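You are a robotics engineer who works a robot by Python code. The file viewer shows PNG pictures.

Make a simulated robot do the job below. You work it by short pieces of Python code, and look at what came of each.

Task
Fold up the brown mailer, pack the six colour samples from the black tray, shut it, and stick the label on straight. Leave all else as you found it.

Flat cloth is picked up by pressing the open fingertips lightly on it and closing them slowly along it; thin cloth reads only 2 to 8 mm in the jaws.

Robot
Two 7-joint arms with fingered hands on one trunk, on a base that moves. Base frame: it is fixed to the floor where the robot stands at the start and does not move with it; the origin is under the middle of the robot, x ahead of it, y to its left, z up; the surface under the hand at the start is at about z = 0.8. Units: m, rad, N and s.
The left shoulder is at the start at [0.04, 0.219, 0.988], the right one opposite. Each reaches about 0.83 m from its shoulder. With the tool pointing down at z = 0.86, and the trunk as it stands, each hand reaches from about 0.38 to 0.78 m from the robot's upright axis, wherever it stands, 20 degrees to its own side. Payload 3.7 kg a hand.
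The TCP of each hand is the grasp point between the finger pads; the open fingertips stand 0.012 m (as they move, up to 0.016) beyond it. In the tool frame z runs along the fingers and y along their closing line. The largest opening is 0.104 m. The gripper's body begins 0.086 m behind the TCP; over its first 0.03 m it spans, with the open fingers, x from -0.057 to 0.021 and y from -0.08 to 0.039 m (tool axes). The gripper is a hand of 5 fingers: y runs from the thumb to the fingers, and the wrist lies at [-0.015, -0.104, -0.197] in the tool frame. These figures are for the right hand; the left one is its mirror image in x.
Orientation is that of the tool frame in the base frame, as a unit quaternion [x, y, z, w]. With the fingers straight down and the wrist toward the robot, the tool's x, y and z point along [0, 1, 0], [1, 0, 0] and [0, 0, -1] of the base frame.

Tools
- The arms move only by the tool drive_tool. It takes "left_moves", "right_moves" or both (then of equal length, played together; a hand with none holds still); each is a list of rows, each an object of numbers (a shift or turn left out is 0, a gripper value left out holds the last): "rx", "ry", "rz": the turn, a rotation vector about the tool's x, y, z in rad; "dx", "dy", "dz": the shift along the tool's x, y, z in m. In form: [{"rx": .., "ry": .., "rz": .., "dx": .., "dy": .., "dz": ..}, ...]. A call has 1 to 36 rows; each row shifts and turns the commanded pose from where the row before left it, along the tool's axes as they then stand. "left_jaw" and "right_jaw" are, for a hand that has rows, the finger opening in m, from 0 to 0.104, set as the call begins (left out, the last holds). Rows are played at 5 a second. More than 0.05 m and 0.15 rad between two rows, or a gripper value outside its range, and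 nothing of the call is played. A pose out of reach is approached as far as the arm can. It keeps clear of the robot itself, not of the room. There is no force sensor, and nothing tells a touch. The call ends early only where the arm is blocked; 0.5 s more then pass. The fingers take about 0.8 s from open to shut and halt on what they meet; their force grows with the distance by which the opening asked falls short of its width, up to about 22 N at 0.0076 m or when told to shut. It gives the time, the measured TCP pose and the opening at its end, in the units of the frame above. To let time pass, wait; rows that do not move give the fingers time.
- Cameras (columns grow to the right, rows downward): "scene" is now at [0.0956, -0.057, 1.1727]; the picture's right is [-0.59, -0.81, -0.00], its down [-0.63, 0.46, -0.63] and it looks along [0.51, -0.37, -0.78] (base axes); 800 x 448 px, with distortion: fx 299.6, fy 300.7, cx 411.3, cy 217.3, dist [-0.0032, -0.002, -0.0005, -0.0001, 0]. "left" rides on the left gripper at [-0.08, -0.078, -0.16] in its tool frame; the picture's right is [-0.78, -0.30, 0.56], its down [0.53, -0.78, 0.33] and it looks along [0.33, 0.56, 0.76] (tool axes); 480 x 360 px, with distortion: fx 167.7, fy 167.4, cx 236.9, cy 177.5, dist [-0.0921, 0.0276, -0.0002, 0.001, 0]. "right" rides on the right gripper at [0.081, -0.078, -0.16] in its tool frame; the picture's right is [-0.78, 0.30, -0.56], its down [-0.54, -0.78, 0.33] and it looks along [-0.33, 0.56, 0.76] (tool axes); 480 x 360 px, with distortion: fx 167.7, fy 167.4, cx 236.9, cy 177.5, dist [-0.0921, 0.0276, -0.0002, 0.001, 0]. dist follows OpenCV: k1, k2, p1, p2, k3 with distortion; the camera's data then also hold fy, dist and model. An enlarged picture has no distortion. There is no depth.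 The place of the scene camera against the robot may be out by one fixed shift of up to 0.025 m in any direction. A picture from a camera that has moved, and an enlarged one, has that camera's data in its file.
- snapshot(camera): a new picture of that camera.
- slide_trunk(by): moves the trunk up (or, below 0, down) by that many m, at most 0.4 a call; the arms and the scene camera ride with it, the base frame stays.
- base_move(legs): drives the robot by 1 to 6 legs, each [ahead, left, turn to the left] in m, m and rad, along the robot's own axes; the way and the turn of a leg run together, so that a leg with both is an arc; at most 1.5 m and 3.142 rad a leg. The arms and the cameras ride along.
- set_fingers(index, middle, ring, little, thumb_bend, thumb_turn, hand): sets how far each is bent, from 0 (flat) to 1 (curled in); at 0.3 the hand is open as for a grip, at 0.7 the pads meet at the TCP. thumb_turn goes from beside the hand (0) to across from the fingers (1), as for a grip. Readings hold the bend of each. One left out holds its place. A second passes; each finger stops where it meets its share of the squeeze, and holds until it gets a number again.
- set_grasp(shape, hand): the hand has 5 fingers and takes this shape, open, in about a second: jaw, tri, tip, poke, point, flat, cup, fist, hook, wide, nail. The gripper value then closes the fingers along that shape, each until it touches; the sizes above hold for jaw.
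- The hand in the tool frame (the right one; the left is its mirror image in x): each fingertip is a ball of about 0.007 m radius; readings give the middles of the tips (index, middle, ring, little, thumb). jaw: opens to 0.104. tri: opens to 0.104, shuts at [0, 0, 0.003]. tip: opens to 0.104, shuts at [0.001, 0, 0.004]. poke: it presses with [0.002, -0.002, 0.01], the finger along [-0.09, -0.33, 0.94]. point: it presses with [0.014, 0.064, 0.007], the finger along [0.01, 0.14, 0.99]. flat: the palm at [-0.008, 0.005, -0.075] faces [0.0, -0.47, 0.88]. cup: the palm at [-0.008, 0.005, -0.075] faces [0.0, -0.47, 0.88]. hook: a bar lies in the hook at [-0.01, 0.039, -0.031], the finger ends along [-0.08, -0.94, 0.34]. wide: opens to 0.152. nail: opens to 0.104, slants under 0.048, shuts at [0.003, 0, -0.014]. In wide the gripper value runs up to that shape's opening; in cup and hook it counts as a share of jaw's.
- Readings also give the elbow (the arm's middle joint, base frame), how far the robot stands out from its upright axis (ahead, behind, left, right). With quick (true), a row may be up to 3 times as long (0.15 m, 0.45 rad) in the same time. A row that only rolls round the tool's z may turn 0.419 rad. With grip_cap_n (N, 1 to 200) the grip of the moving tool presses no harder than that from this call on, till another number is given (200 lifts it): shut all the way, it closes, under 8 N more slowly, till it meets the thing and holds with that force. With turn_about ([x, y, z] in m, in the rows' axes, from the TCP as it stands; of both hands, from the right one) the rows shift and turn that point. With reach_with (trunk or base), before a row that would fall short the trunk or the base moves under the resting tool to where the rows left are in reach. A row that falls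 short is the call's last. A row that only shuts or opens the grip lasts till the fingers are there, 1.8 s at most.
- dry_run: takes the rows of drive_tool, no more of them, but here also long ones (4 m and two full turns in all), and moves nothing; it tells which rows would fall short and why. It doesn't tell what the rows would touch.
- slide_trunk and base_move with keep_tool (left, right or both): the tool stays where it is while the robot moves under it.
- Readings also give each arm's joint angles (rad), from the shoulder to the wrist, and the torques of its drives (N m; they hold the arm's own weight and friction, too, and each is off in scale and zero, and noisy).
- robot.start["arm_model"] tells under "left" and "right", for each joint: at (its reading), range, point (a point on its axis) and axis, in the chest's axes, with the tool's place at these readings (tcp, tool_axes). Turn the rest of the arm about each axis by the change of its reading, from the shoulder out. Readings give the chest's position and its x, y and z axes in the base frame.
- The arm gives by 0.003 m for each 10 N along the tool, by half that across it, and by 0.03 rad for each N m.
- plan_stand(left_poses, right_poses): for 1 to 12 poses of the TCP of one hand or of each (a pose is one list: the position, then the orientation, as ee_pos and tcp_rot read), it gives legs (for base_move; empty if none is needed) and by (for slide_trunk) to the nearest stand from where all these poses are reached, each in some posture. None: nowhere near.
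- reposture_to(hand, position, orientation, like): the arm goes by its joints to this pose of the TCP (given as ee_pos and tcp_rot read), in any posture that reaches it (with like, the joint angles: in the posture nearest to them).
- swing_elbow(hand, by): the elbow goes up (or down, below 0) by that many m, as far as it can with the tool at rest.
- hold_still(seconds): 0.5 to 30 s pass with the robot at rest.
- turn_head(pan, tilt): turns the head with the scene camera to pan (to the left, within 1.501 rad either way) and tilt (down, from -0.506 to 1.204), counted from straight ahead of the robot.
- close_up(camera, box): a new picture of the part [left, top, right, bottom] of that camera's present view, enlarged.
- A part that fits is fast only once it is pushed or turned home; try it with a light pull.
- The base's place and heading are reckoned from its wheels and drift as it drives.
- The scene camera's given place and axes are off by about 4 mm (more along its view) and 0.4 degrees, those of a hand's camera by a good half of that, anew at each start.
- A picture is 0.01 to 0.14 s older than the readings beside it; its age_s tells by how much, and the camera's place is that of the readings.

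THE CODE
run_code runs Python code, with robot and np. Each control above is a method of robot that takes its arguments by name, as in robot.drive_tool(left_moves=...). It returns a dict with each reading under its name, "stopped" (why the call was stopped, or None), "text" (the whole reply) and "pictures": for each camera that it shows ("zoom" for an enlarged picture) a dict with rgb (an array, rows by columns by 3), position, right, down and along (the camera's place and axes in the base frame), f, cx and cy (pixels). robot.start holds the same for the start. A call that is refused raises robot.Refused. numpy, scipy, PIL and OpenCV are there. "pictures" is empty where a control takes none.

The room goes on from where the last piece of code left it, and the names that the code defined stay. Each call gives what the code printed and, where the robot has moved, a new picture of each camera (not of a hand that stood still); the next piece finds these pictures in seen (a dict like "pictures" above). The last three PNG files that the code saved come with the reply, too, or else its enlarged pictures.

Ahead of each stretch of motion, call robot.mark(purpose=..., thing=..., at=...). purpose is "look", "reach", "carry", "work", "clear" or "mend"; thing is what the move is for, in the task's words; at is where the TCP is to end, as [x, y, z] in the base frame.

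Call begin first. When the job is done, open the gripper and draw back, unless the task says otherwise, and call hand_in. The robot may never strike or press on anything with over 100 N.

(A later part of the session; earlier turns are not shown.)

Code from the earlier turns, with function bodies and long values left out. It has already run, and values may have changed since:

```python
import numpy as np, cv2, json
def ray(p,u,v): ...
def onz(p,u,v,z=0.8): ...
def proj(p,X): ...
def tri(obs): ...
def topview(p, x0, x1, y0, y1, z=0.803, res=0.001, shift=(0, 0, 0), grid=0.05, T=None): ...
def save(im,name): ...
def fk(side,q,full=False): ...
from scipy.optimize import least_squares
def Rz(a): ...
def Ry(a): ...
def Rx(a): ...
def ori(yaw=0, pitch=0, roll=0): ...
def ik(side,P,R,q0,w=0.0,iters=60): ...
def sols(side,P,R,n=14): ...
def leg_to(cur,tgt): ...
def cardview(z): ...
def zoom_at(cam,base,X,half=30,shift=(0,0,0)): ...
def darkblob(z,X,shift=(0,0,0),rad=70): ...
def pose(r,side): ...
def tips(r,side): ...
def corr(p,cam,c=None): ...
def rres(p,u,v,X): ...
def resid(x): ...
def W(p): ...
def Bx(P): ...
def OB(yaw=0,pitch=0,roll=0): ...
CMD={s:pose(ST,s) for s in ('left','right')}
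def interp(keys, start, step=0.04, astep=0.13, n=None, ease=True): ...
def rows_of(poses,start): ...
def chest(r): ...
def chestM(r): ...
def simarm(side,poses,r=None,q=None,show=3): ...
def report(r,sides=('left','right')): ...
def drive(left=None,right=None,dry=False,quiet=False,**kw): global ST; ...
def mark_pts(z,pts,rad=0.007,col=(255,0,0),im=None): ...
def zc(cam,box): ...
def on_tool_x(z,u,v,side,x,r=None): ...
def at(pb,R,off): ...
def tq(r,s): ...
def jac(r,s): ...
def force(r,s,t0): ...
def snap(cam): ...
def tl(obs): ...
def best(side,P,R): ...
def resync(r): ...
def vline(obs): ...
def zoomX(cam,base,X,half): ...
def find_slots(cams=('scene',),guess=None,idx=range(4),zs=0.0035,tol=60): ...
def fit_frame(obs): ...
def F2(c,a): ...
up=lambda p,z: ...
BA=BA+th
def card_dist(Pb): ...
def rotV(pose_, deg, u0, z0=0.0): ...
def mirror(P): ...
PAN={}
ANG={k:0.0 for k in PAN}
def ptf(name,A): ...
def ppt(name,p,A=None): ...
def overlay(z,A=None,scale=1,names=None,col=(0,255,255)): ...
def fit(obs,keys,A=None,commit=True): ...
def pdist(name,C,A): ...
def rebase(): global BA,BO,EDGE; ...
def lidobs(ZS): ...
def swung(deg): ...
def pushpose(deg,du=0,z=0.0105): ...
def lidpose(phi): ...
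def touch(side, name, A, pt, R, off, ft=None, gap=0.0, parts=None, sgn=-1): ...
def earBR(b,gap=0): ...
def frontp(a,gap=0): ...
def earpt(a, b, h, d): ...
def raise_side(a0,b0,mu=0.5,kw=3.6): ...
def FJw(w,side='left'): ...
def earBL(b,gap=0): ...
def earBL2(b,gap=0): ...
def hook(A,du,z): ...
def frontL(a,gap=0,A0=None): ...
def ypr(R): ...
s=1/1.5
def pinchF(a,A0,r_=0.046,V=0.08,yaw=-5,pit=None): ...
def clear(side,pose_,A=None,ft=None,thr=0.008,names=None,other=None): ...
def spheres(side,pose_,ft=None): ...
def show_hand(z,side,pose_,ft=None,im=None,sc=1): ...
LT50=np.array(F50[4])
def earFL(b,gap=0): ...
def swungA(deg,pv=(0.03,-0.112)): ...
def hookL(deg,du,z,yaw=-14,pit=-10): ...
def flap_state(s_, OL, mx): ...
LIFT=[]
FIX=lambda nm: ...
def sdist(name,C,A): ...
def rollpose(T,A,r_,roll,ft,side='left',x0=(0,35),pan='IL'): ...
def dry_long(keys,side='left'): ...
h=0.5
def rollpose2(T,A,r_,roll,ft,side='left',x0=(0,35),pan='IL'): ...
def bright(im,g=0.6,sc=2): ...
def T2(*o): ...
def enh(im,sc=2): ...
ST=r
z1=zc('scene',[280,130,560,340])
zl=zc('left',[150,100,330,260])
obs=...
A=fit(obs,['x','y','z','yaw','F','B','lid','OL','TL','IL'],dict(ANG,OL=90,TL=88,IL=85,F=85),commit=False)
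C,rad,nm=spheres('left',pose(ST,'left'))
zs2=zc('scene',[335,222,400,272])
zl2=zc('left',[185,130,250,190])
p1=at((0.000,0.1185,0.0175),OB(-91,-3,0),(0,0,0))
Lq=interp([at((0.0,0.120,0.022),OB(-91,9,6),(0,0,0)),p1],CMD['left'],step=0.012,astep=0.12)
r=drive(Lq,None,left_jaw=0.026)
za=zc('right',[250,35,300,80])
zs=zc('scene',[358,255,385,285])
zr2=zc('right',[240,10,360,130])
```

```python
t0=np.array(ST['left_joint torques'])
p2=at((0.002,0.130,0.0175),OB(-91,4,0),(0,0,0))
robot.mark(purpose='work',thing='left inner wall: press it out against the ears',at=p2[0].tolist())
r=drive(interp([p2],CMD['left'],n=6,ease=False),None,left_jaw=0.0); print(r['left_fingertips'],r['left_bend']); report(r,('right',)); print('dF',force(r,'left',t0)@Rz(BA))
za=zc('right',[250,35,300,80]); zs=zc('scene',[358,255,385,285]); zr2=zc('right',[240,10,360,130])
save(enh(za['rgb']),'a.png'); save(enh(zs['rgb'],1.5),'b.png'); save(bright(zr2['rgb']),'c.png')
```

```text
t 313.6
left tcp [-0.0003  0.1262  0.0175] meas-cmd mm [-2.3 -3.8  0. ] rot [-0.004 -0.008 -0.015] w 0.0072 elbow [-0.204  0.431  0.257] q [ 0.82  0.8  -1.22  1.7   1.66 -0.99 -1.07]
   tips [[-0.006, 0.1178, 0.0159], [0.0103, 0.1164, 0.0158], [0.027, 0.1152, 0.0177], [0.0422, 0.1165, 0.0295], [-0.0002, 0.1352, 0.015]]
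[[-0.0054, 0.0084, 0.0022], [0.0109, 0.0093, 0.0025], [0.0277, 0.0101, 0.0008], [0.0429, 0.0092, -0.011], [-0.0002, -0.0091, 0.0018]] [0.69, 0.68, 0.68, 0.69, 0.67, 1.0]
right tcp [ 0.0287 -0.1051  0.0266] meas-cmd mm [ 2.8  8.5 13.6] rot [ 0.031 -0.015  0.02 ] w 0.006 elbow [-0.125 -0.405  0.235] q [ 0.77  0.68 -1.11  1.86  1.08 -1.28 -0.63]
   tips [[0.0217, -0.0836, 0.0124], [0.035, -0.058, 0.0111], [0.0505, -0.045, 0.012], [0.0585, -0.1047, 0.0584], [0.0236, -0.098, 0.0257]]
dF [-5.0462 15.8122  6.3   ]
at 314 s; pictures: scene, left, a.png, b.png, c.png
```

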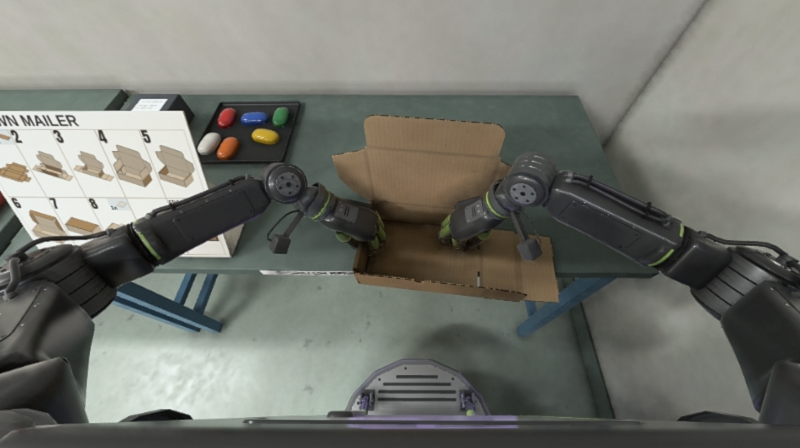

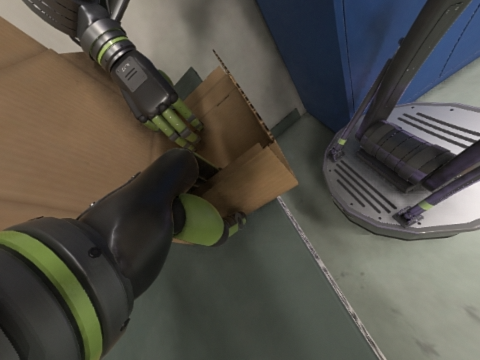

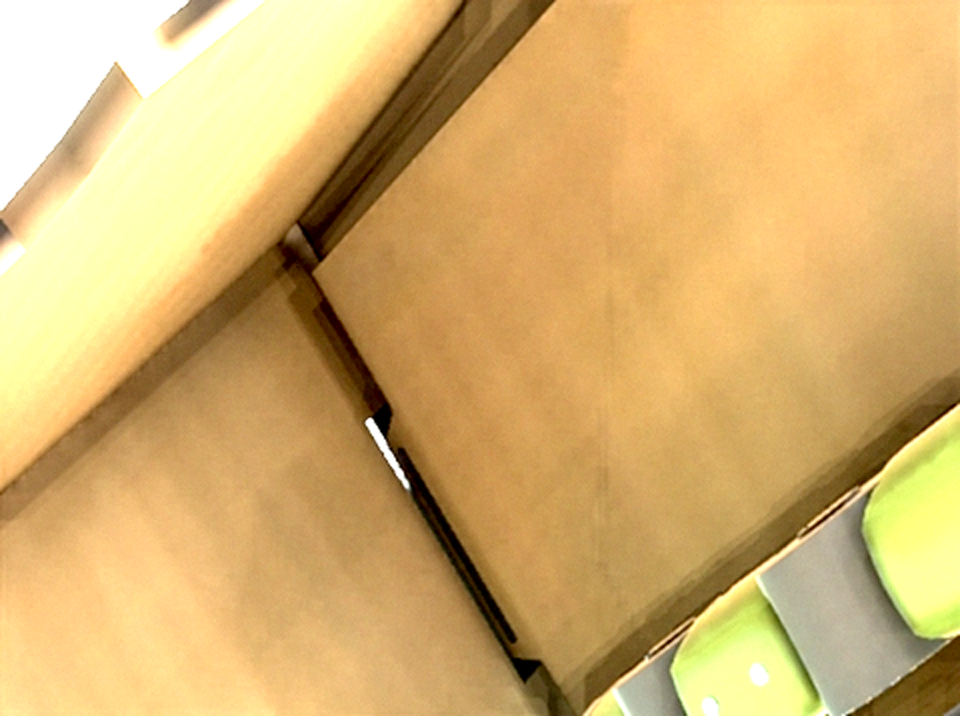

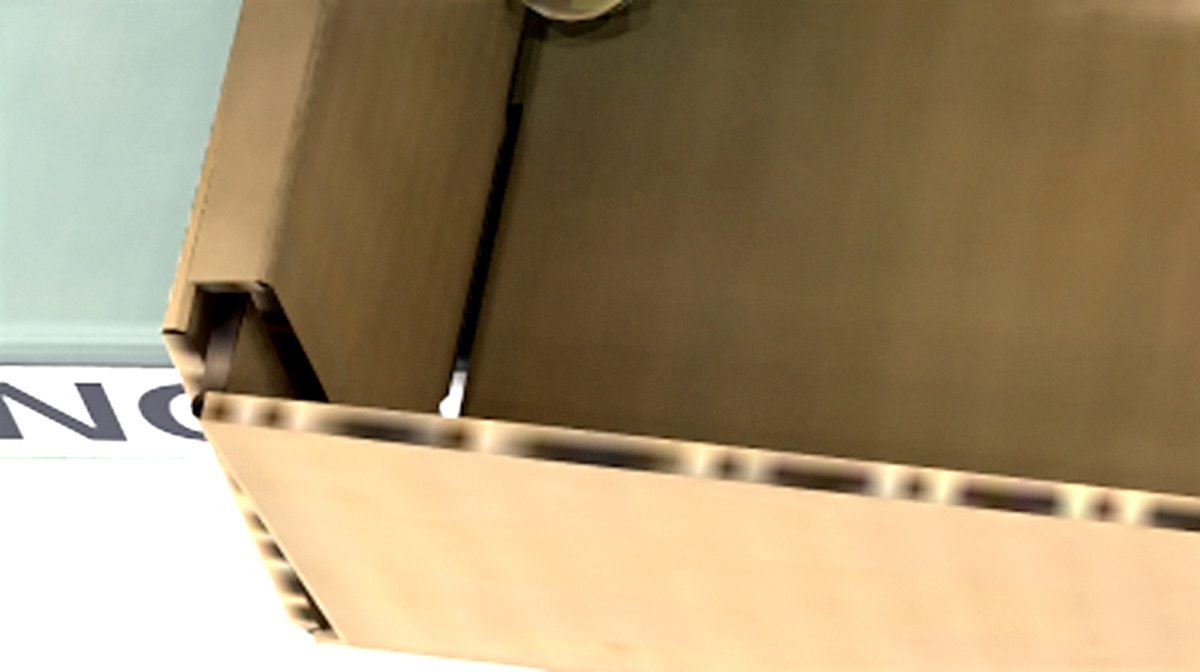

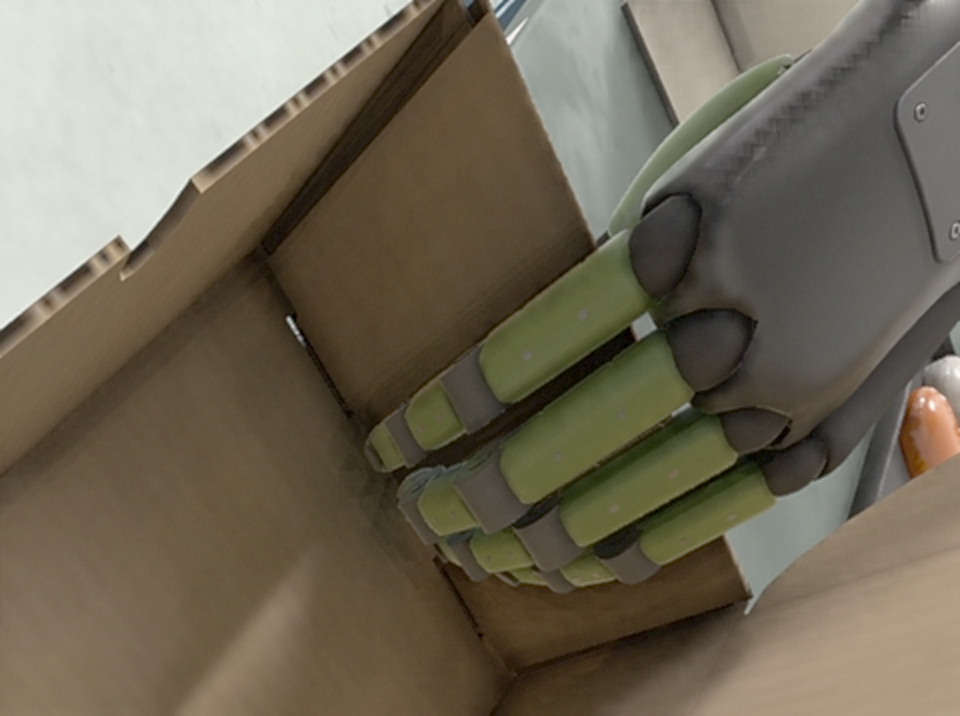

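```python
t0=np.array(ST['left_joint torques'])
p2=at((0.002,0.1265,0.0095),OB(-91,-3,0),(0,0,0))
robot.mark(purpose='work',thing='left inner wall: press it down so the tabs drop into the slots',at=p2[0].tolist())
r=drive(interp([p2],CMD['left'],n=5,ease=False),None,grip_cap_n=10); print(r['left_fingertips'],r['left_bend']); print('dF',force(r,'left',t0)@Rz(BA))
za=zc('right',[250,35,300,80]); zs=zc('scene',[358,255,385,285]); zr2=zc('right',[240,10,360,130])
save(enh(za['rgb']),'a.png'); save(enh(zs['rgb'],1.5),'b.png'); save(bright(zr2['rgb']),'c.png')
```

```text
t 314.9
left tcp [0.0003 0.1254 0.0148] meas-cmd mm [-1.7 -1.1  5.3] rot [-0.015 -0.012 -0.001] w 0.0087 elbow [-0.191  0.425  0.263] q [ 0.87  0.77 -1.27  1.73  1.52 -1.02 -0.92]
   tips [[-0.0052, 0.1172, 0.0122], [0.0111, 0.116, 0.0121], [0.027, 0.1162, 0.0145], [0.0426, 0.1169, 0.0273], [0.0002, 0.1366, 0.0132]]
[[-0.0054, 0.0084, 0.0022], [0.0109, 0.0093, 0.0025], [0.0268, 0.0088, 0.0003], [0.0426, 0.0073, -0.0123], [-0.0004, -0.0111, 0.002]] [0.7, 0.69, 0.69, 0.7, 0.66, 1.0]
dF [  2.746   -6.9935 -13.2   ]
at 315 s; pictures: scene, left, a.png, b.png, c.png
```

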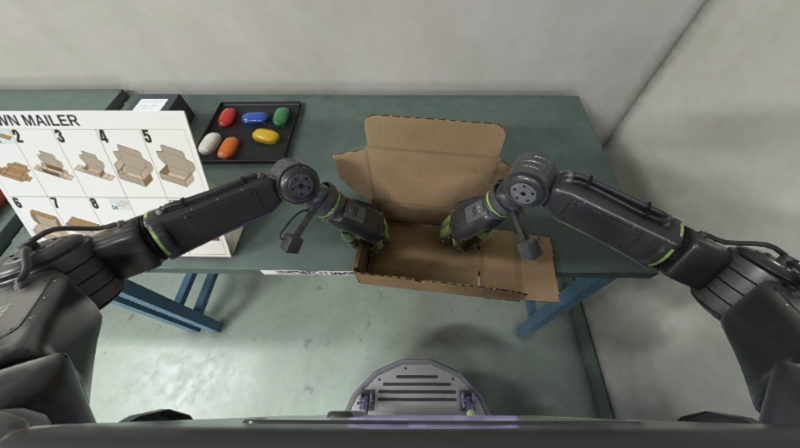

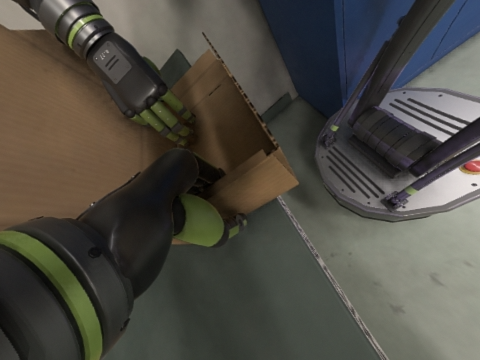

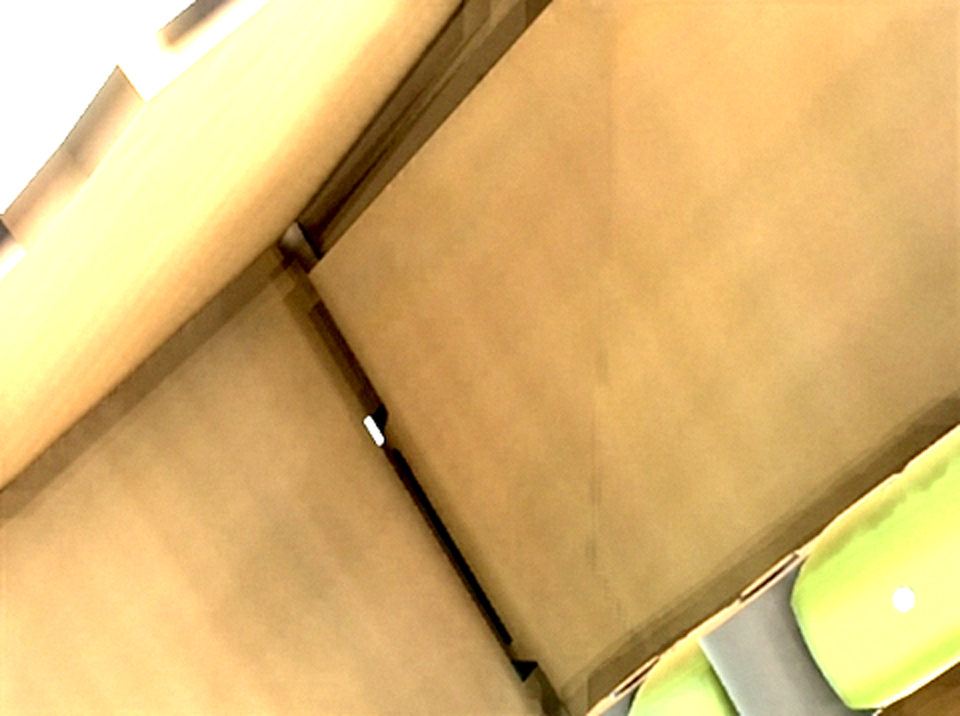

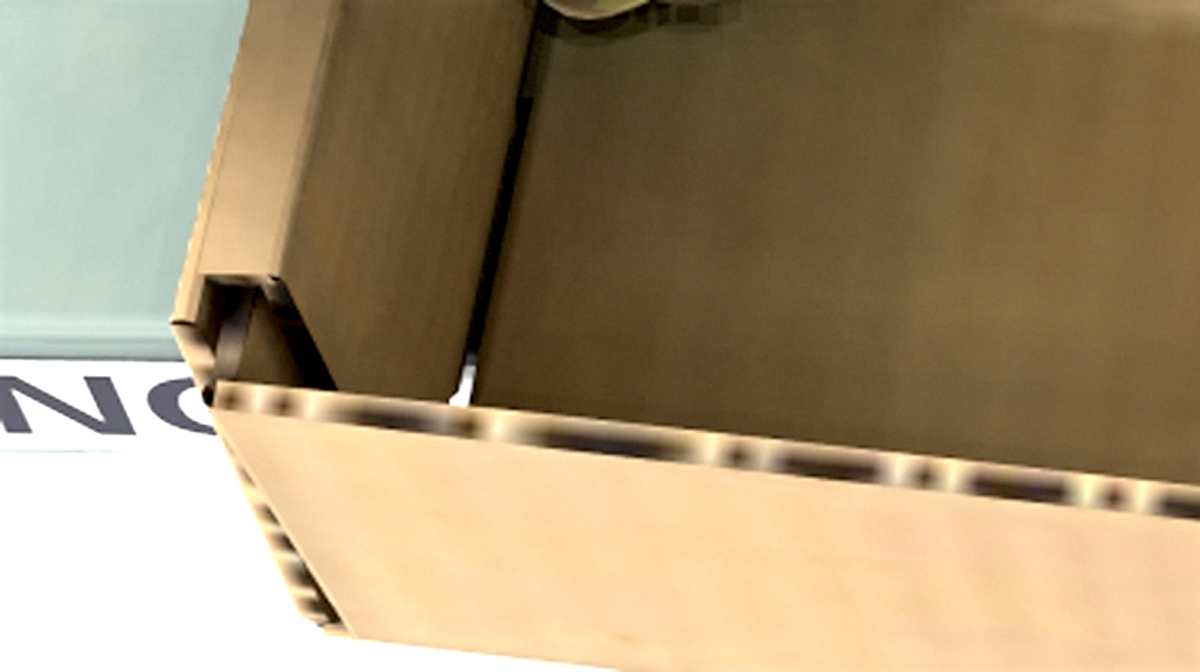

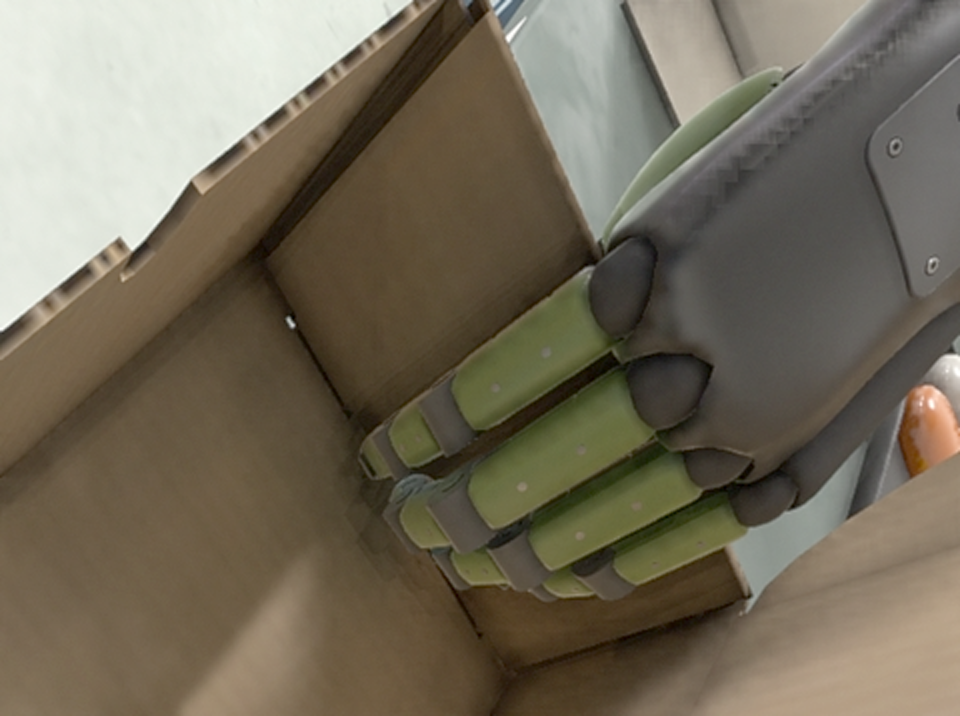

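```python
zs2=zc('scene',[345,218,405,262]); save(bright(zs2['rgb'],0.6,1.5),'a.png')
z1=zc('scene',[280,130,560,340]); save(overlay(z1,dict(A,TL=90,IL=90),1.5),'b.png')
zr=snap('right'); save(overlay(zr,dict(A,TL=90,IL=90),2),'c.png')
```

```text
at 315 s; pictures: a.png, b.png, c.png
```

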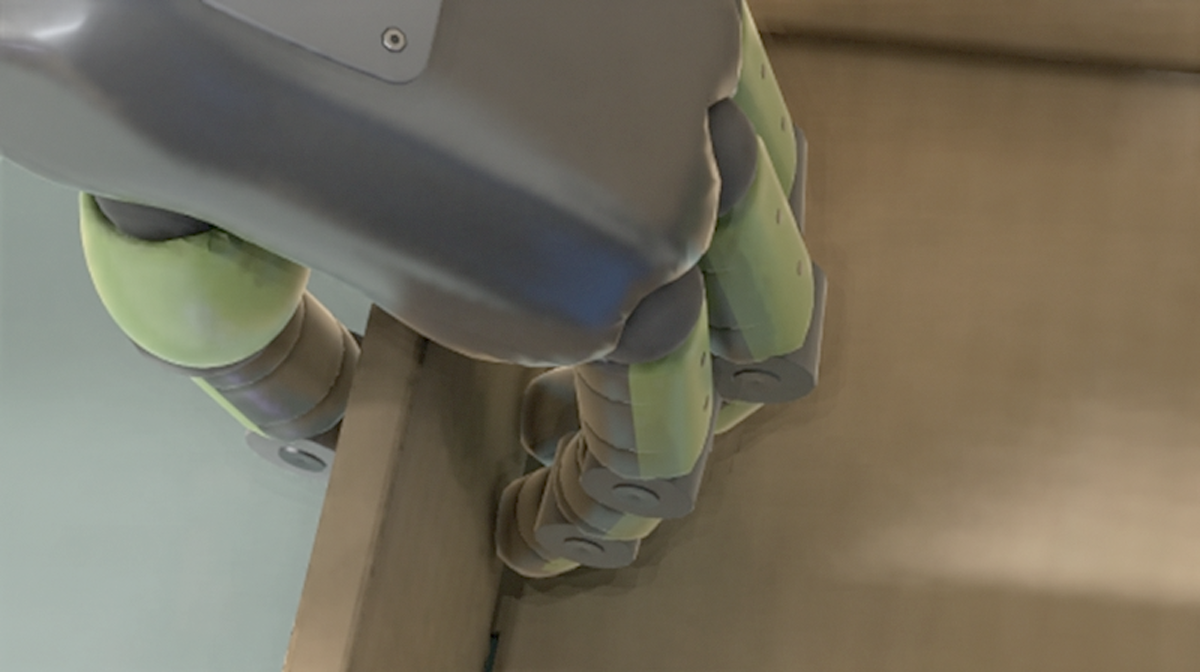

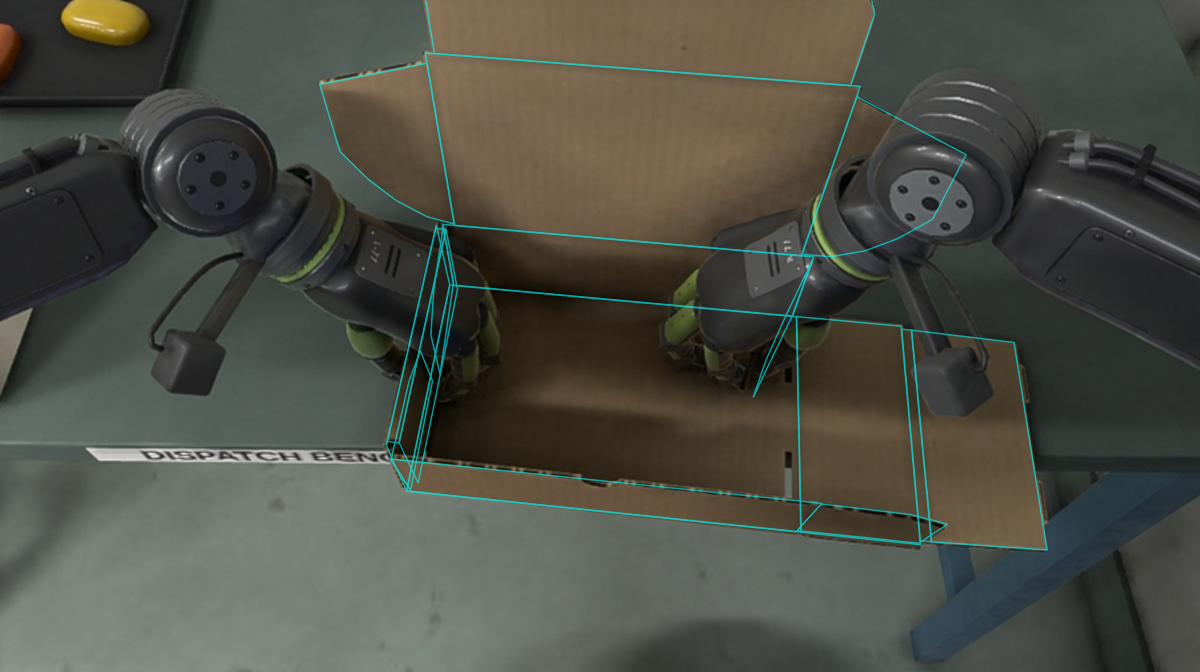

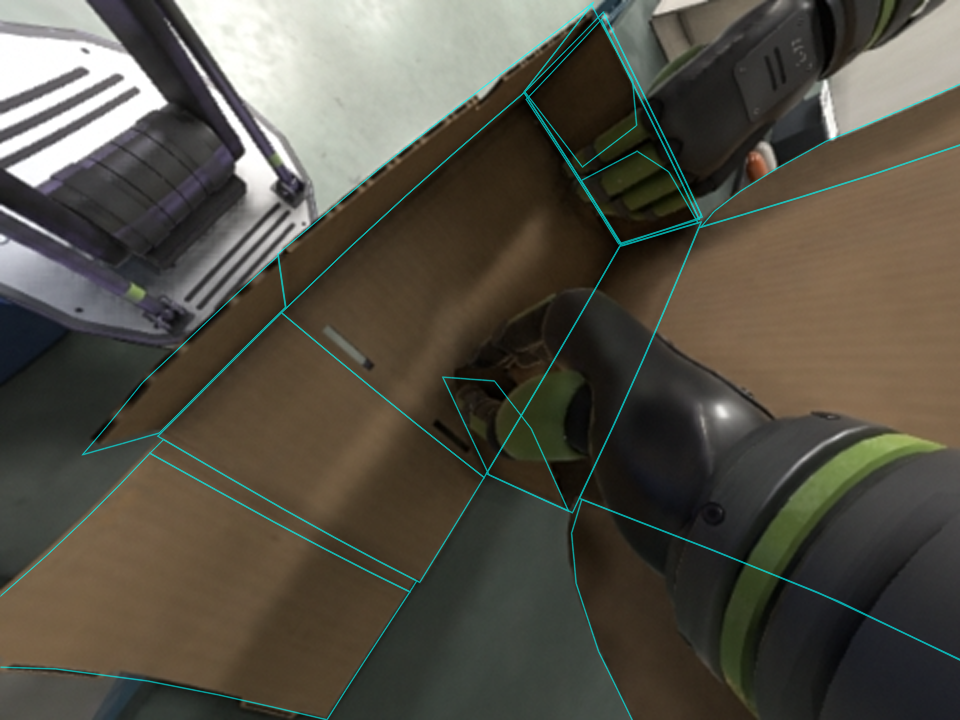

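```python
p,R=pose(ST,'left')
def onx(z,u,v,x):
    o,d=ray(z,u,v); o=(o-p)@R; d=d@R; return (o+d*(x-o[0])/d[0]).round(4)
print('idx PIP',onx(zs2,637*s,493*s,-0.016),'DIP',onx(zs2,583*s,546*s,-0.0145),'mid PIP',onx(zs2,757*s,377*s,0.002),'th IP',onx(zs2,303*s,458*s,-0.010),'MCP',onx(zs2,660*s,322*s,-0.008))
ANG.update(A); ANG.update(TL=90,IL=90,OL=90,z=0,F=84.5); ANG['y']-=0.0005; rebase(); report(ST)
```

```text
idx PIP [-0.016   0.026  -0.0299] DIP [-0.0145  0.0169 -0.0075] mid PIP [ 0.002   0.0397 -0.0321] th IP [-0.01   -0.0221 -0.0165] MCP [-0.008   0.0299 -0.0649]
frame [ 0.2107 -0.2465  0.8   ] -12.825706145956152 edge -0.04022868710850042
left tcp [-0.0035  0.1226  0.0148] meas-cmd mm [-1.6 -1.1  5.3] rot [-0.015 -0.012 -0.001] w 0.0087 elbow [-0.202  0.418  0.263] q [ 0.87  0.77 -1.27  1.73  1.52 -1.02 -0.92]
   tips [[-0.0088, 0.1142, 0.0122], [0.0075, 0.1134, 0.0121], [0.0233, 0.1139, 0.0145], [0.039, 0.115, 0.0273], [-0.0039, 0.1337, 0.0132]]
right tcp [ 0.0302 -0.1074  0.0266] meas-cmd mm [ 2.5  8.5 13.6] rot [ 0.031 -0.012  0.018] w 0.006 elbow [-0.119 -0.408  0.235] q [ 0.77  0.68 -1.11  1.86  1.08 -1.28 -0.63]
   tips [[0.0228, -0.086, 0.0124], [0.0355, -0.0602, 0.011], [0.0507, -0.0468, 0.012], [0.0601, -0.1063, 0.0584], [0.025, -0.1003, 0.0257]]
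at 315 s; pictures: none, as the robot has not moved
```

```python
MCP2=np.array([[0.008,0.030,-0.070],[-0.011,0.033,-0.075],[-0.028,0.031,-0.079],[-0.044,0.025,-0.085]])
def spheres(side,pose_,ft=None):
    g=np.array([-1 if side=='left' else 1,1,1]); ft=np.array(ft if ft is not None else ST[side+'_fingertips'])*g
    S=[((0.088,-0.088,-0.172),0.033,'cam'),((0.045,-0.095,-0.185),0.015,'cam'),((-0.015,-0.06,-0.139),0.033,'wrist'),((-0.015,-0.082,-0.168),0.036,'wrist'),((-0.015,-0.104,-0.197),0.045,'wrist')]
    for x in (0.003,-0.017,-0.039):
        for y,z in ((-0.03,-0.122),(-0.005,-0.105),(0.021,-0.088)): S.append(((x,y,z),0.019,'palm'))
    for i in range(4):
        m=MCP2[i]; t=ft[i]; d=np.linalg.norm(t-m); u=(t-m)/d; n=np.array([0,u[2],-u[1]])
        h=np.interp(t[1],[0.007,0.059,0.1],[(0.008,0.018,0.013,0.008)[i],(0.002,0.007,0.005,0.003)[i],0])
        for a,k,r_ in ((0,0,0.011),(0.2,0.35,0.0095),(0.4,0.7,0.0095),(0.58,1,0.0095),(0.72,0.9,0.0085),(0.86,0.65,0.008)): S.append((m+u*d*a+n*h*k,r_,'f%d'%i))
        S.append((t,0.007,'tip%d'%i))
    b=np.array([0.005,-0.03,-0.105]); t=ft[4]; d=np.linalg.norm(t-b); u=(t-b)/d; n=np.array([0,-u[2],u[1]]); h=np.interp(t[1],[-0.06,-0.008],[0.002,0.015])
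    for a,r_,k in ((0.15,0.019,0.3),(0.35,0.018,0.7),(0.56,0.012,1.0),(0.68,0.0095,0.9),(0.78,0.0095,0.7),(0.88,0.009,0.45)): S.append((b+u*d*a+n*h*k,r_,'th'))
    S.append((t,0.008,'tip4'))
    C=np.array([s[0] for s in S],float)*g
    return Bx(pose_[0]+C@pose_[1].T),np.array([s[1] for s in S]),[s[2] for s in S]
R60=FJw(0.06,'right'); RT60=np.array(R60[4]); RI60=np.array(R60[0]); print(R60)
def gapto(name,C,rad,A,idx):
    sd,L=sdist(name,C[idx],A); pd=pdist(name,C[idx],A)-0.0003
    return (np.where(sd>0,pd,sd)-rad[idx]).min()
def earsR(b,b2,z=0.040,pit=5,rol=8,dth=0.048,x0=None):
    A=dict(ANG,F=85,B=86,FR=b,BR=b2 or 75)
    def f(x):
        p=at((x[0],x[1],z),OB(x[2],pit,rol),RT60); C,rad,nm=spheres('right',p,R60)
        it=[i for i,n in enumerate(nm) if n in('th','tip4')]; fi=FIX(nm)
        sd,L=sdist('FR',C[-1:],A)
        res=[1000*gapto('FR',C,rad,A,it),300*(-L[0,1]-0.123-dth)]
        res.append(1000*gapto('BR',C,rad,A,fi) if b2 else (x[2]-x0[2])*0.1)
        return res
    o=least_squares(f,x0,x_scale=[0.01,0.01,10]); return at((o.x[0],o.x[1],z),OB(o.x[2],pit,rol),RT60),A,o.x
ER=[]; x=[-0.09,-0.178,2]
oth=spheres('left',pose(ST,'left'))
for b,b2,dth,y0 in [(0,0,0.056,-4),(25,0,0.055,-6),(50,0,0.052,-4),(72,76,0.048,0),(92,93,0.046,0),(112,112,0.047,0),(133,133,0.051,0)]:
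    p,A_,x=earsR(b,b2,dth=dth,x0=[x[0],x[1],y0]); ER.append((p,A_))
    C,rad,nm=spheres('right',p,R60); sd,L=sdist('BR',C[[nm.index('tip0')]],A_)
    print(b,x.round(3),'ix',C[nm.index('tip0')].round(3),'d_back %.3f'%(-L[0,1]-0.123),clear('right',p,A_,R60,thr=0.008,other=oth))
```

```text
[[0.006, 0.037, 0.0038], [-0.011, 0.037, 0.004], [-0.028, 0.037, 0.0], [-0.042, 0.038, -0.013], [0, -0.038, 0.0023]]
0 [-0.092 -0.179 -4.   ] ix [-0.017 -0.179  0.046] d_back 0.110 {'FR': ('tip4', 0)}
25 [-0.067 -0.177 -6.   ] ix [ 0.008 -0.179  0.046] d_back 0.086 {'FR': ('tip4', 0)}
50 [-0.048 -0.164 -4.   ] ix [ 0.027 -0.164  0.046] d_back 0.064 {'FR': ('tip4', 0)}
72 [-0.039 -0.147 -1.287] ix [ 0.036 -0.143  0.046] d_back 0.050 {'FR': ('tip4', 0), 'BR': ('tip0', 0)}
92 [-0.036 -0.131 -2.722] ix [ 0.039 -0.129  0.046] d_back 0.042 {'FR': ('th', 0), 'BR': ('tip0', 0)}
112 [-0.035 -0.115 -4.035] ix [ 0.04  -0.115  0.046] d_back 0.041 {'FR': ('th', 0), 'BR': ('tip0', 0)}
133 [-0.037 -0.097 -1.722] ix [ 0.038 -0.094  0.046] d_back 0.052 {'FR': ('th', 0), 'BR': ('f0', 0)}
at 315 s; pictures: none, as the robot has not moved
```

```python
import inspect
for k,v in PAN.items(): print(k,v)
z=zc('scene',[280,130,560,340]); save(overlay(z,ANG,1.5),'a.png')
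save(snap('scene')['rgb'],'b.png')
save(np.hstack([bright(snap('left')['rgb'],0.7,1.5),bright(snap('right')['rgb'],0.7,1.5)]),'c.png')
```

```text
('th', 'tip4')
('f', 'tip0', 'tip1', 'tip2', 'tip3')
base (None, None, None, [(-0.079, -0.126), (0.079, -0.126), (0.079, 0.126), (-0.079, 0.126)])
F ('base', (-0.079, 0), (0, 1), [(-0.079, -0.123), (-0.1525, -0.123), (-0.1525, 0.123), (-0.079, 0.123)])
B ('base', (0.079, 0), (0, -1), [(0.079, -0.123), (0.1525, -0.123), (0.1525, 0.123), (0.079, 0.123)])
lid ('B', (0.1525, 0), (0, -1), [(0.1525, -0.115), (0.3065, -0.115), (0.3065, 0.115), (0.1525, 0.115)])
tuck ('lid', (0.3065, 0), (0, -1), [(0.3065, -0.11), (0.354, -0.11), (0.368, -0.104), (0.374, -0.09), (0.374, 0.09), (0.368, 0.104), (0.354, 0.11), (0.3065, 0.11)])
FL ('F', (0, 0.123), (1, 0), [(-0.082, 0.123), (-0.082, 0.198), (-0.135, 0.198), (-0.148, 0.173), (-0.151, 0.123)])
BL ('B', (0, 0.123), (1, 0), [(0.082, 0.123), (0.082, 0.198), (0.134, 0.198), (0.147, 0.173), (0.15, 0.123)])
DL ('lid', (0, 0.115), (1, 0), [(0.154, 0.115), (0.16, 0.133), (0.175, 0.151), (0.195, 0.166), (0.22, 0.179), (0.277, 0.179), (0.299, 0.115)])
OL ('base', (0, 0.126), (1, 0), [(-0.079, 0.126), (-0.079, 0.2), (0.079, 0.2), (0.079, 0.126)])
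TL ('OL', (0, 0.2), (1, 0), [(-0.0765, 0.2), (-0.0765, 0.207), (0.0765, 0.207), (0.0765, 0.2)])
IL ('TL', (0, 0.207), (1, 0), [(-0.0765, 0.207), (-0.074, 0.278), (0.074, 0.278), (0.0765, 0.207)])
FR ('F', (0, -0.123), (-1, 0), [(-0.082, -0.123), (-0.082, -0.198), (-0.135, -0.198), (-0.148, -0.173), (-0.151, -0.123)])
BR ('B', (0, -0.123), (-1, 0), [(0.082, -0.123), (0.082, -0.198), (0.134, -0.198), (0.147, -0.173), (0.15, -0.123)])
DR ('lid', (0, -0.115), (-1, 0), [(0.154, -0.115), (0.16, -0.133), (0.175, -0.151), (0.195, -0.166), (0.22, -0.179), (0.277, -0.179), (0.299, -0.115)])
OR ('base', (0, -0.126), (-1, 0), [(-0.079, -0.126), (-0.079, -0.2), (0.079, -0.2), (0.079, -0.126)])
TR ('OR', (0, -0.2), (-1, 0), [(-0.0765, -0.2), (-0.0765, -0.207), (0.0765, -0.207), (0.0765, -0.2)])
IR ('TR', (0, -0.207), (-1, 0), [(-0.0765, -0.207), (-0.074, -0.278), (0.074, -0.278), (0.0765, -0.207)])
at 315 s; pictures: a.png, b.png, c.png
```

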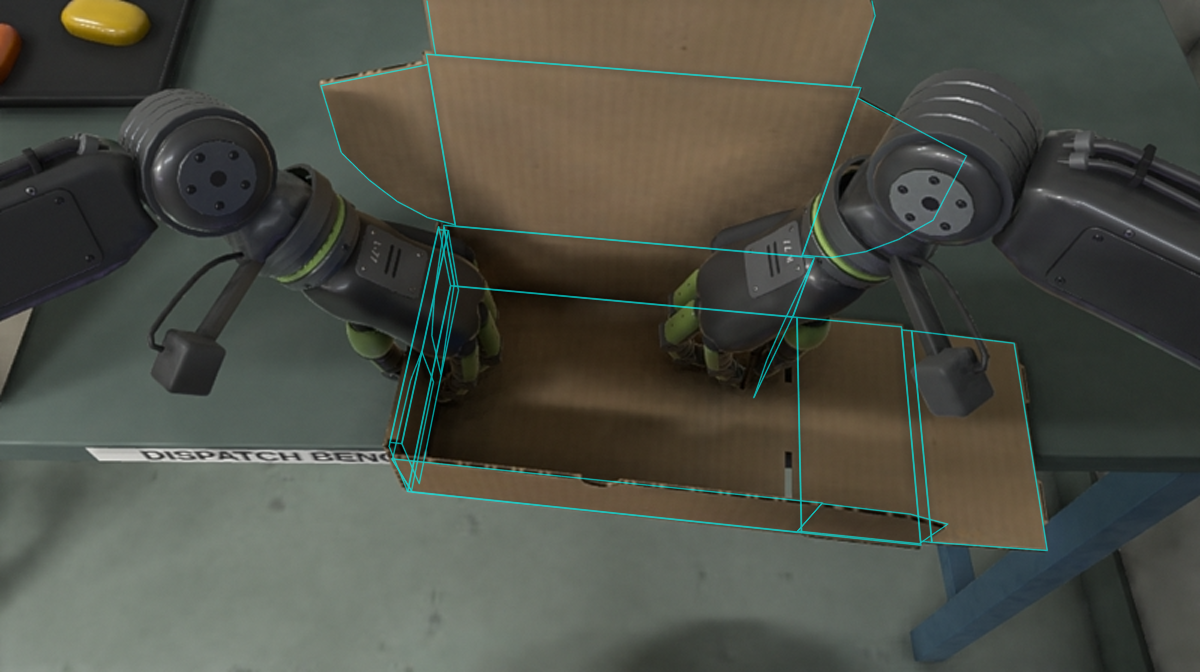

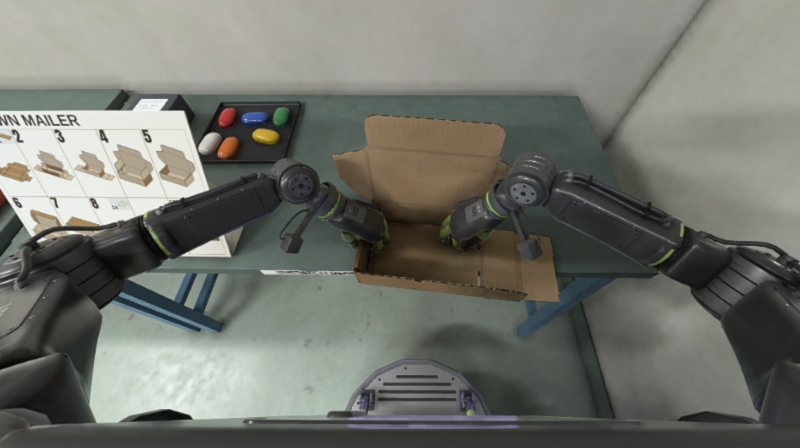

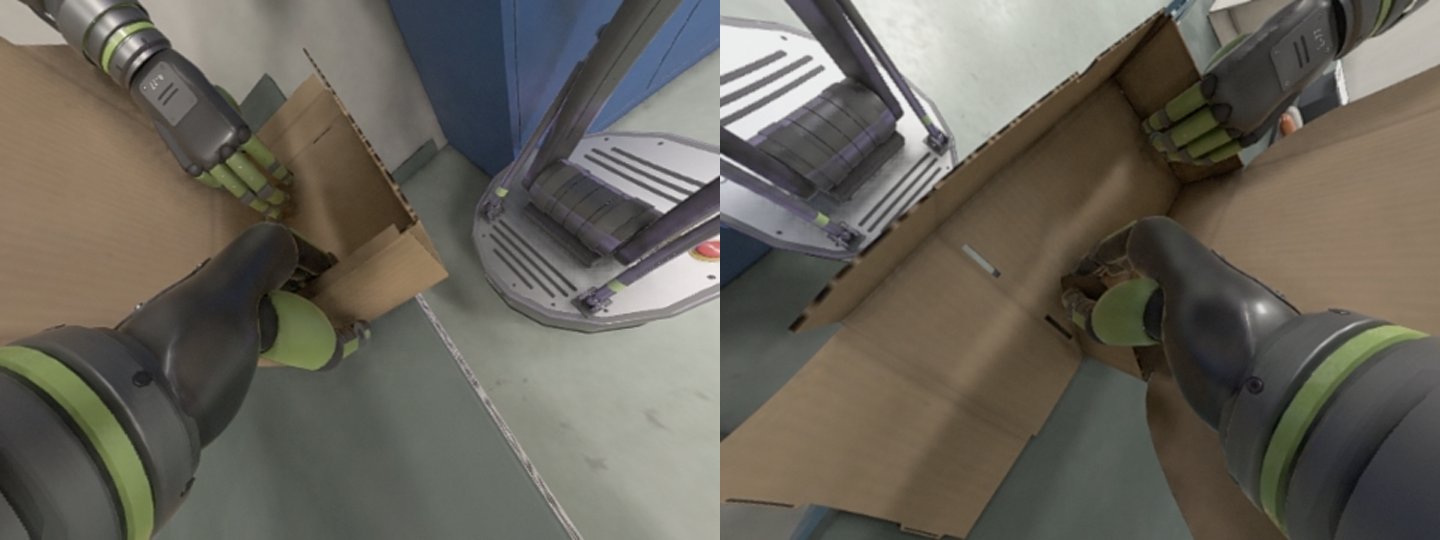

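```python
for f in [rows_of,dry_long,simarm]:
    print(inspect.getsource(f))
report(ST)
print({k:ST[k] for k in ST if 'bend' in k or 'finger' in k})
print('CMD R',Bx(CMD['right'][0]),ypr(CMD['right'][1]))
print('CMD L',Bx(CMD['left'][0]),ypr(CMD['left'][1]))
for p,A in ER:
    print(Bx(p[0]).round(4),ypr(p[1]),round(A['FR']),round(A['BR']),Bx(p[0]+p[1]@RT60).round(3),Bx(p[0]+p[1]@RI60).round(3))
print('LIFT')
for p in LIFT:
    print(Bx(p[0]).round(4),ypr(p[1]),Bx(p[0]+p[1]@LT50).round(4))
```

```text
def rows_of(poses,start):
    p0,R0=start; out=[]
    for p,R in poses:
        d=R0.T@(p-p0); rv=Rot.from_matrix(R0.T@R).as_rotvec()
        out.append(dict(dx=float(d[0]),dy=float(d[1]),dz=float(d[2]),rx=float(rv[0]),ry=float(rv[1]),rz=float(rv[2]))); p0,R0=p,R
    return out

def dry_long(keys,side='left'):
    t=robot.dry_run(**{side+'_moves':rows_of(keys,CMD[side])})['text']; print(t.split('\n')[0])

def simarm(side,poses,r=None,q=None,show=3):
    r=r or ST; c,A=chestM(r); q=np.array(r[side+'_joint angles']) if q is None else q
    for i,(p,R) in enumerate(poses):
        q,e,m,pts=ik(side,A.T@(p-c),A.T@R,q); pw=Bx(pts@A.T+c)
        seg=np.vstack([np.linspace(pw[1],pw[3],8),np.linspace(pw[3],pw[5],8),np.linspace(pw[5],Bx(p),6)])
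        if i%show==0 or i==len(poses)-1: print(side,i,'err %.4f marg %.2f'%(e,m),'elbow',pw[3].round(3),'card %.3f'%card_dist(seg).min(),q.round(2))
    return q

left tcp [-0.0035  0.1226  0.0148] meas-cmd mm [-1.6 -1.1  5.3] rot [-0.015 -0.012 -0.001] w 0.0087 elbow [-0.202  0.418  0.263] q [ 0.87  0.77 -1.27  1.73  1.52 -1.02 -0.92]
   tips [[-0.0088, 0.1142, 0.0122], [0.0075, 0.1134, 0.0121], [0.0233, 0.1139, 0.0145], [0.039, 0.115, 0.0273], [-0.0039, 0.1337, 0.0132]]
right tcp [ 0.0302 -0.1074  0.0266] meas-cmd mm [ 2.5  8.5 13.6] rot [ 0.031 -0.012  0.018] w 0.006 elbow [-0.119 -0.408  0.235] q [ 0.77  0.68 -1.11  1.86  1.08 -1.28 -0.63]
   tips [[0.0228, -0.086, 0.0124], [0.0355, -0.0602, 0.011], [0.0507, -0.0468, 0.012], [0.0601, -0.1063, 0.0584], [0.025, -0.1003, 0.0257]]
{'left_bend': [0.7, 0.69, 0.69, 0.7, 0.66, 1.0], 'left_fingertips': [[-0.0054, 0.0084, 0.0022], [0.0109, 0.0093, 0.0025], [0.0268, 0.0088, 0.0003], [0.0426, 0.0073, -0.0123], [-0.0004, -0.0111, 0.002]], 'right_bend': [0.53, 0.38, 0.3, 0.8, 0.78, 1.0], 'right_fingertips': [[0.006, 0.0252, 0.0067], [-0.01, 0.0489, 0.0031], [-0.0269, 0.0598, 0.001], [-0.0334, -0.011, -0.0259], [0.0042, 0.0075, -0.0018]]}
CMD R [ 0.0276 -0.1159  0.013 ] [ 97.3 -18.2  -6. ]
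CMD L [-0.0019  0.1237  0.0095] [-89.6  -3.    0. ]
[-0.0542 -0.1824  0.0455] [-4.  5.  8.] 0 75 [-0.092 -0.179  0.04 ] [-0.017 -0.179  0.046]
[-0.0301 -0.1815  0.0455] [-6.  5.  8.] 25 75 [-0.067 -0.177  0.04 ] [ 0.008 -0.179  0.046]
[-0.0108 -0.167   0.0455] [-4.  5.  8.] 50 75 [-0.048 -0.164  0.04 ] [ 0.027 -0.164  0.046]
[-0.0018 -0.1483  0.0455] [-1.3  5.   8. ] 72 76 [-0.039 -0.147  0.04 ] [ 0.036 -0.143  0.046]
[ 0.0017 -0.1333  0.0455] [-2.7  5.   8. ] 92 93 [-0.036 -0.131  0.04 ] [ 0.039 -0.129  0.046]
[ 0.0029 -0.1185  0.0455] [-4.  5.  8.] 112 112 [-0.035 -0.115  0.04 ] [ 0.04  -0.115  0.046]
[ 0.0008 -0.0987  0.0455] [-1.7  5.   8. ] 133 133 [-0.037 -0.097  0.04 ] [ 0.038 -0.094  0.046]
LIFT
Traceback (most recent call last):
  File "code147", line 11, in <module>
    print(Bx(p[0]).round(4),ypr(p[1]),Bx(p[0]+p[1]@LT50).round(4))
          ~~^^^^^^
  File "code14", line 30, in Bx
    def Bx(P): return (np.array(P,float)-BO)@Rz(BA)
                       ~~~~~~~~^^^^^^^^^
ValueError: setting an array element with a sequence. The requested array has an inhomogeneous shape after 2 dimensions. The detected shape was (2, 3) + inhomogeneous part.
at 315 s; pictures: none, as the robot has not moved
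```

```python
print(type(LIFT[0]),len(LIFT[0]))
for e in LIFT:
    p=e[0]; A=e[1]
    print(Bx(p[0]).round(4),ypr(p[1]),Bx(p[0]+p[1]@LT50).round(4), {k:round(float(A[k]),1) for k in ('OL','TL','IL')} if isinstance(A,dict) else A)
print(R60,RT60,RI60)
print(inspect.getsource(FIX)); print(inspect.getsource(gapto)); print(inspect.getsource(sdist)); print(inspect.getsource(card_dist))
```

```text
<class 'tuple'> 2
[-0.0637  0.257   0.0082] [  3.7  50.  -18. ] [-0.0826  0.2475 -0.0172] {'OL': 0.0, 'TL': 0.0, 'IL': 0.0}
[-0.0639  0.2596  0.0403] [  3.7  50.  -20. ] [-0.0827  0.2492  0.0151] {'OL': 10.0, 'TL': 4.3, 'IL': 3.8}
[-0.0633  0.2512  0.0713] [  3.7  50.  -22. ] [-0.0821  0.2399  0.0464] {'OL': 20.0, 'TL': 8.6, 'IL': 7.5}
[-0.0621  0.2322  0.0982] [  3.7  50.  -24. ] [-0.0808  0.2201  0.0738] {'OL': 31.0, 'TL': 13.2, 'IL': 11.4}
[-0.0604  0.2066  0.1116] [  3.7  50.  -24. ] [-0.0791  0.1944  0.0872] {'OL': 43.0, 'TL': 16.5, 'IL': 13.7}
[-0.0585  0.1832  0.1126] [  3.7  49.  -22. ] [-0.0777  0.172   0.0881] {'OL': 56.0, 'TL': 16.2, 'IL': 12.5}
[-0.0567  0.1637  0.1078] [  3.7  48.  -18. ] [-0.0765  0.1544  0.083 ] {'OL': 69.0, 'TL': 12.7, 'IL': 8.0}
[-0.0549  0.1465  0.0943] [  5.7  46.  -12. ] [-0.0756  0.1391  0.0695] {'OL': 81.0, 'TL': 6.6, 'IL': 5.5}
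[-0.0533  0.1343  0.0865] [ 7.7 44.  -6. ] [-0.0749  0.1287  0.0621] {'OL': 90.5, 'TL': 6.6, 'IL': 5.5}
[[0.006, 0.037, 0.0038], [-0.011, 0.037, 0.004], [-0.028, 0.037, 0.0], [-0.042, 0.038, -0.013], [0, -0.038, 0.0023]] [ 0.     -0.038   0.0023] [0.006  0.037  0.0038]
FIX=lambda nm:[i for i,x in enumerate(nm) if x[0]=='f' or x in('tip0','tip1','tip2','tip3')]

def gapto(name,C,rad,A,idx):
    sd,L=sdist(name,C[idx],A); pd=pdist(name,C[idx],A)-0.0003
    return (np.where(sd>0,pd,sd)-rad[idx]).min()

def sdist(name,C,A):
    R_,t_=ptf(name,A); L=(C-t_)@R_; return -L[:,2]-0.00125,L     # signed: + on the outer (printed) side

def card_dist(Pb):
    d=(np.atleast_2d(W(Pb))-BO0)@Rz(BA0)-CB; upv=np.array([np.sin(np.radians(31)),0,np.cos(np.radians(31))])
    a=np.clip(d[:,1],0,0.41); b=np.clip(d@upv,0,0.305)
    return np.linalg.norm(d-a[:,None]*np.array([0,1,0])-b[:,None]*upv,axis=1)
at 315 s; pictures: none, as the robot has not moved
```

```python
R80=FJw(0.08,'right'); RT80=np.array(R80[4]); RI80=np.array(R80[0])
cur=pose(ST,'right')
K=[(W((0.028,-0.112,0.034)),OB(96,-16,-4)),
   (W((0.016,-0.120,0.085)),OB(86,-6,0)),
   (W((-0.012,-0.145,0.112)),OB(55,2,4)),
   (W((-0.052,-0.176,0.112)),OB(12,5,8)),
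   at((-0.110,-0.180,0.088),OB(-2,5,8),RT80)]
P1=interp(K,CMD['right'],step=0.03,astep=0.135)
A1=dict(ANG,BR=72)
oth=spheres('left',pose(ST,'left'))
for p in P1: print(Bx(p[0]).round(3),ypr(p[1]),clear('right',p,A1,R80,thr=0.012,other=oth))
K2=[at((-0.106,-0.180,0.046),OB(-4,5,8),RT60)]+[e[0] for e in ER]
P2=interp(K2,P1[-1],step=0.016,astep=0.12)
print(len(P1),len(P2))
q=simarm('right',P1+P2,show=4)
dry_long(P1+K2,'right')
```

```text
[ 0.028 -0.113  0.027] [ 96.4 -16.7  -4.7] {'base': ('tip0', -1), 'B': ('tip3', 8), 'lid': ('palm', 6), 'BR': ('th', -1), 'DR': ('wrist', 7), 'table': ('tip0', 2)}
[ 0.023 -0.115  0.053] [ 92.1 -12.1  -2.7] {'B': ('f3', 9), 'lid': ('palm', 5), 'BR': ('th', 10), 'DR': ('palm', 4)}
[ 0.017 -0.119  0.079] [87.1 -7.1 -0.5] {'lid': ('palm', 5), 'DR': ('palm', 3)}
[ 0.011 -0.124  0.09 ] [80.5 -4.5  0.4] {'lid': ('palm', 8), 'DR': ('palm', 7)}
[ 0.005 -0.13   0.096] [73.5 -2.5  1.1] {'lid': ('palm', 12), 'DR': ('palm', 10)}
[-0.002 -0.136  0.102] [66.5 -0.7  2. ] {'DR': ('palm', 12)}
[-0.008 -0.141  0.108] [59.5  1.   3.1] {}
[-0.014 -0.147  0.112] [52.5  2.3  4.2] {}
[-0.021 -0.152  0.112] [45.2  2.9  4.7] {}
[-0.028 -0.157  0.112] [38.   3.5  5.3] {}
[-0.035 -0.162  0.112] [30.8  4.1  6. ] {}
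[-0.041 -0.168  0.112] [23.5  4.5  6.7] {}
[-0.048 -0.173  0.112] [16.3  4.8  7.5] {}
[-0.054 -0.177  0.108] [9. 5. 8.] {}
[-0.06  -0.181  0.099] [1.7 5.  8. ] {}
[-0.062 -0.183  0.094] [-2.  5.  8.] {}
16 13
right 0 err 0.0000 marg 0.67 elbow [-0.12  -0.409  0.238] card 0.533 [ 0.77  0.69 -1.1   1.85  1.12 -1.3  -0.62]
right 4 err 0.0000 marg 0.42 elbow [-0.165 -0.47   0.262] card 0.550 [ 0.65  0.93 -0.87  2.1   1.25 -1.14 -0.25]
right 8 err 0.0000 marg 0.15 elbow [-0.222 -0.511  0.283] card 0.573 [ 0.41  1.12 -0.74  2.37  0.9  -0.99  0.41]
right 12 err 0.0344 marg 0.00 elbow [-0.261 -0.518  0.272] card 0.595 [ 0.12  1.13 -0.65  2.51  0.37 -1.2   1.09]
right 16 err 0.0467 marg 0.00 elbow [-0.284 -0.494  0.226] card 0.604 [-0.01  0.98 -0.71  2.51  0.01 -1.46  1.33]
right 20 err 0.0000 marg 0.05 elbow [-0.289 -0.481  0.209] card 0.599 [-0.03  0.91 -0.75  2.46 -0.07 -1.37  1.35]
right 24 err 0.0000 marg 0.18 elbow [-0.253 -0.448  0.184] card 0.567 [ 0.15  0.78 -0.78  2.34  0.03 -1.38  1.23]
right 28 err 0.0001 marg 0.24 elbow [-0.233 -0.397  0.152] card 0.516 [ 0.23  0.59 -0.87  2.28 -0.06 -1.5   1.2 ]
right hand would fall short: row 12, 13, 14, 15, 16 (row 12: joint 4 at its end (1 is at the shoulder); short by 0.005 m and 0.07 rad; another posture of the arm reaches the last pose; with reach_with the robot looks for a place from which the rows are in reach)
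at 315 s; pictures: scene
```

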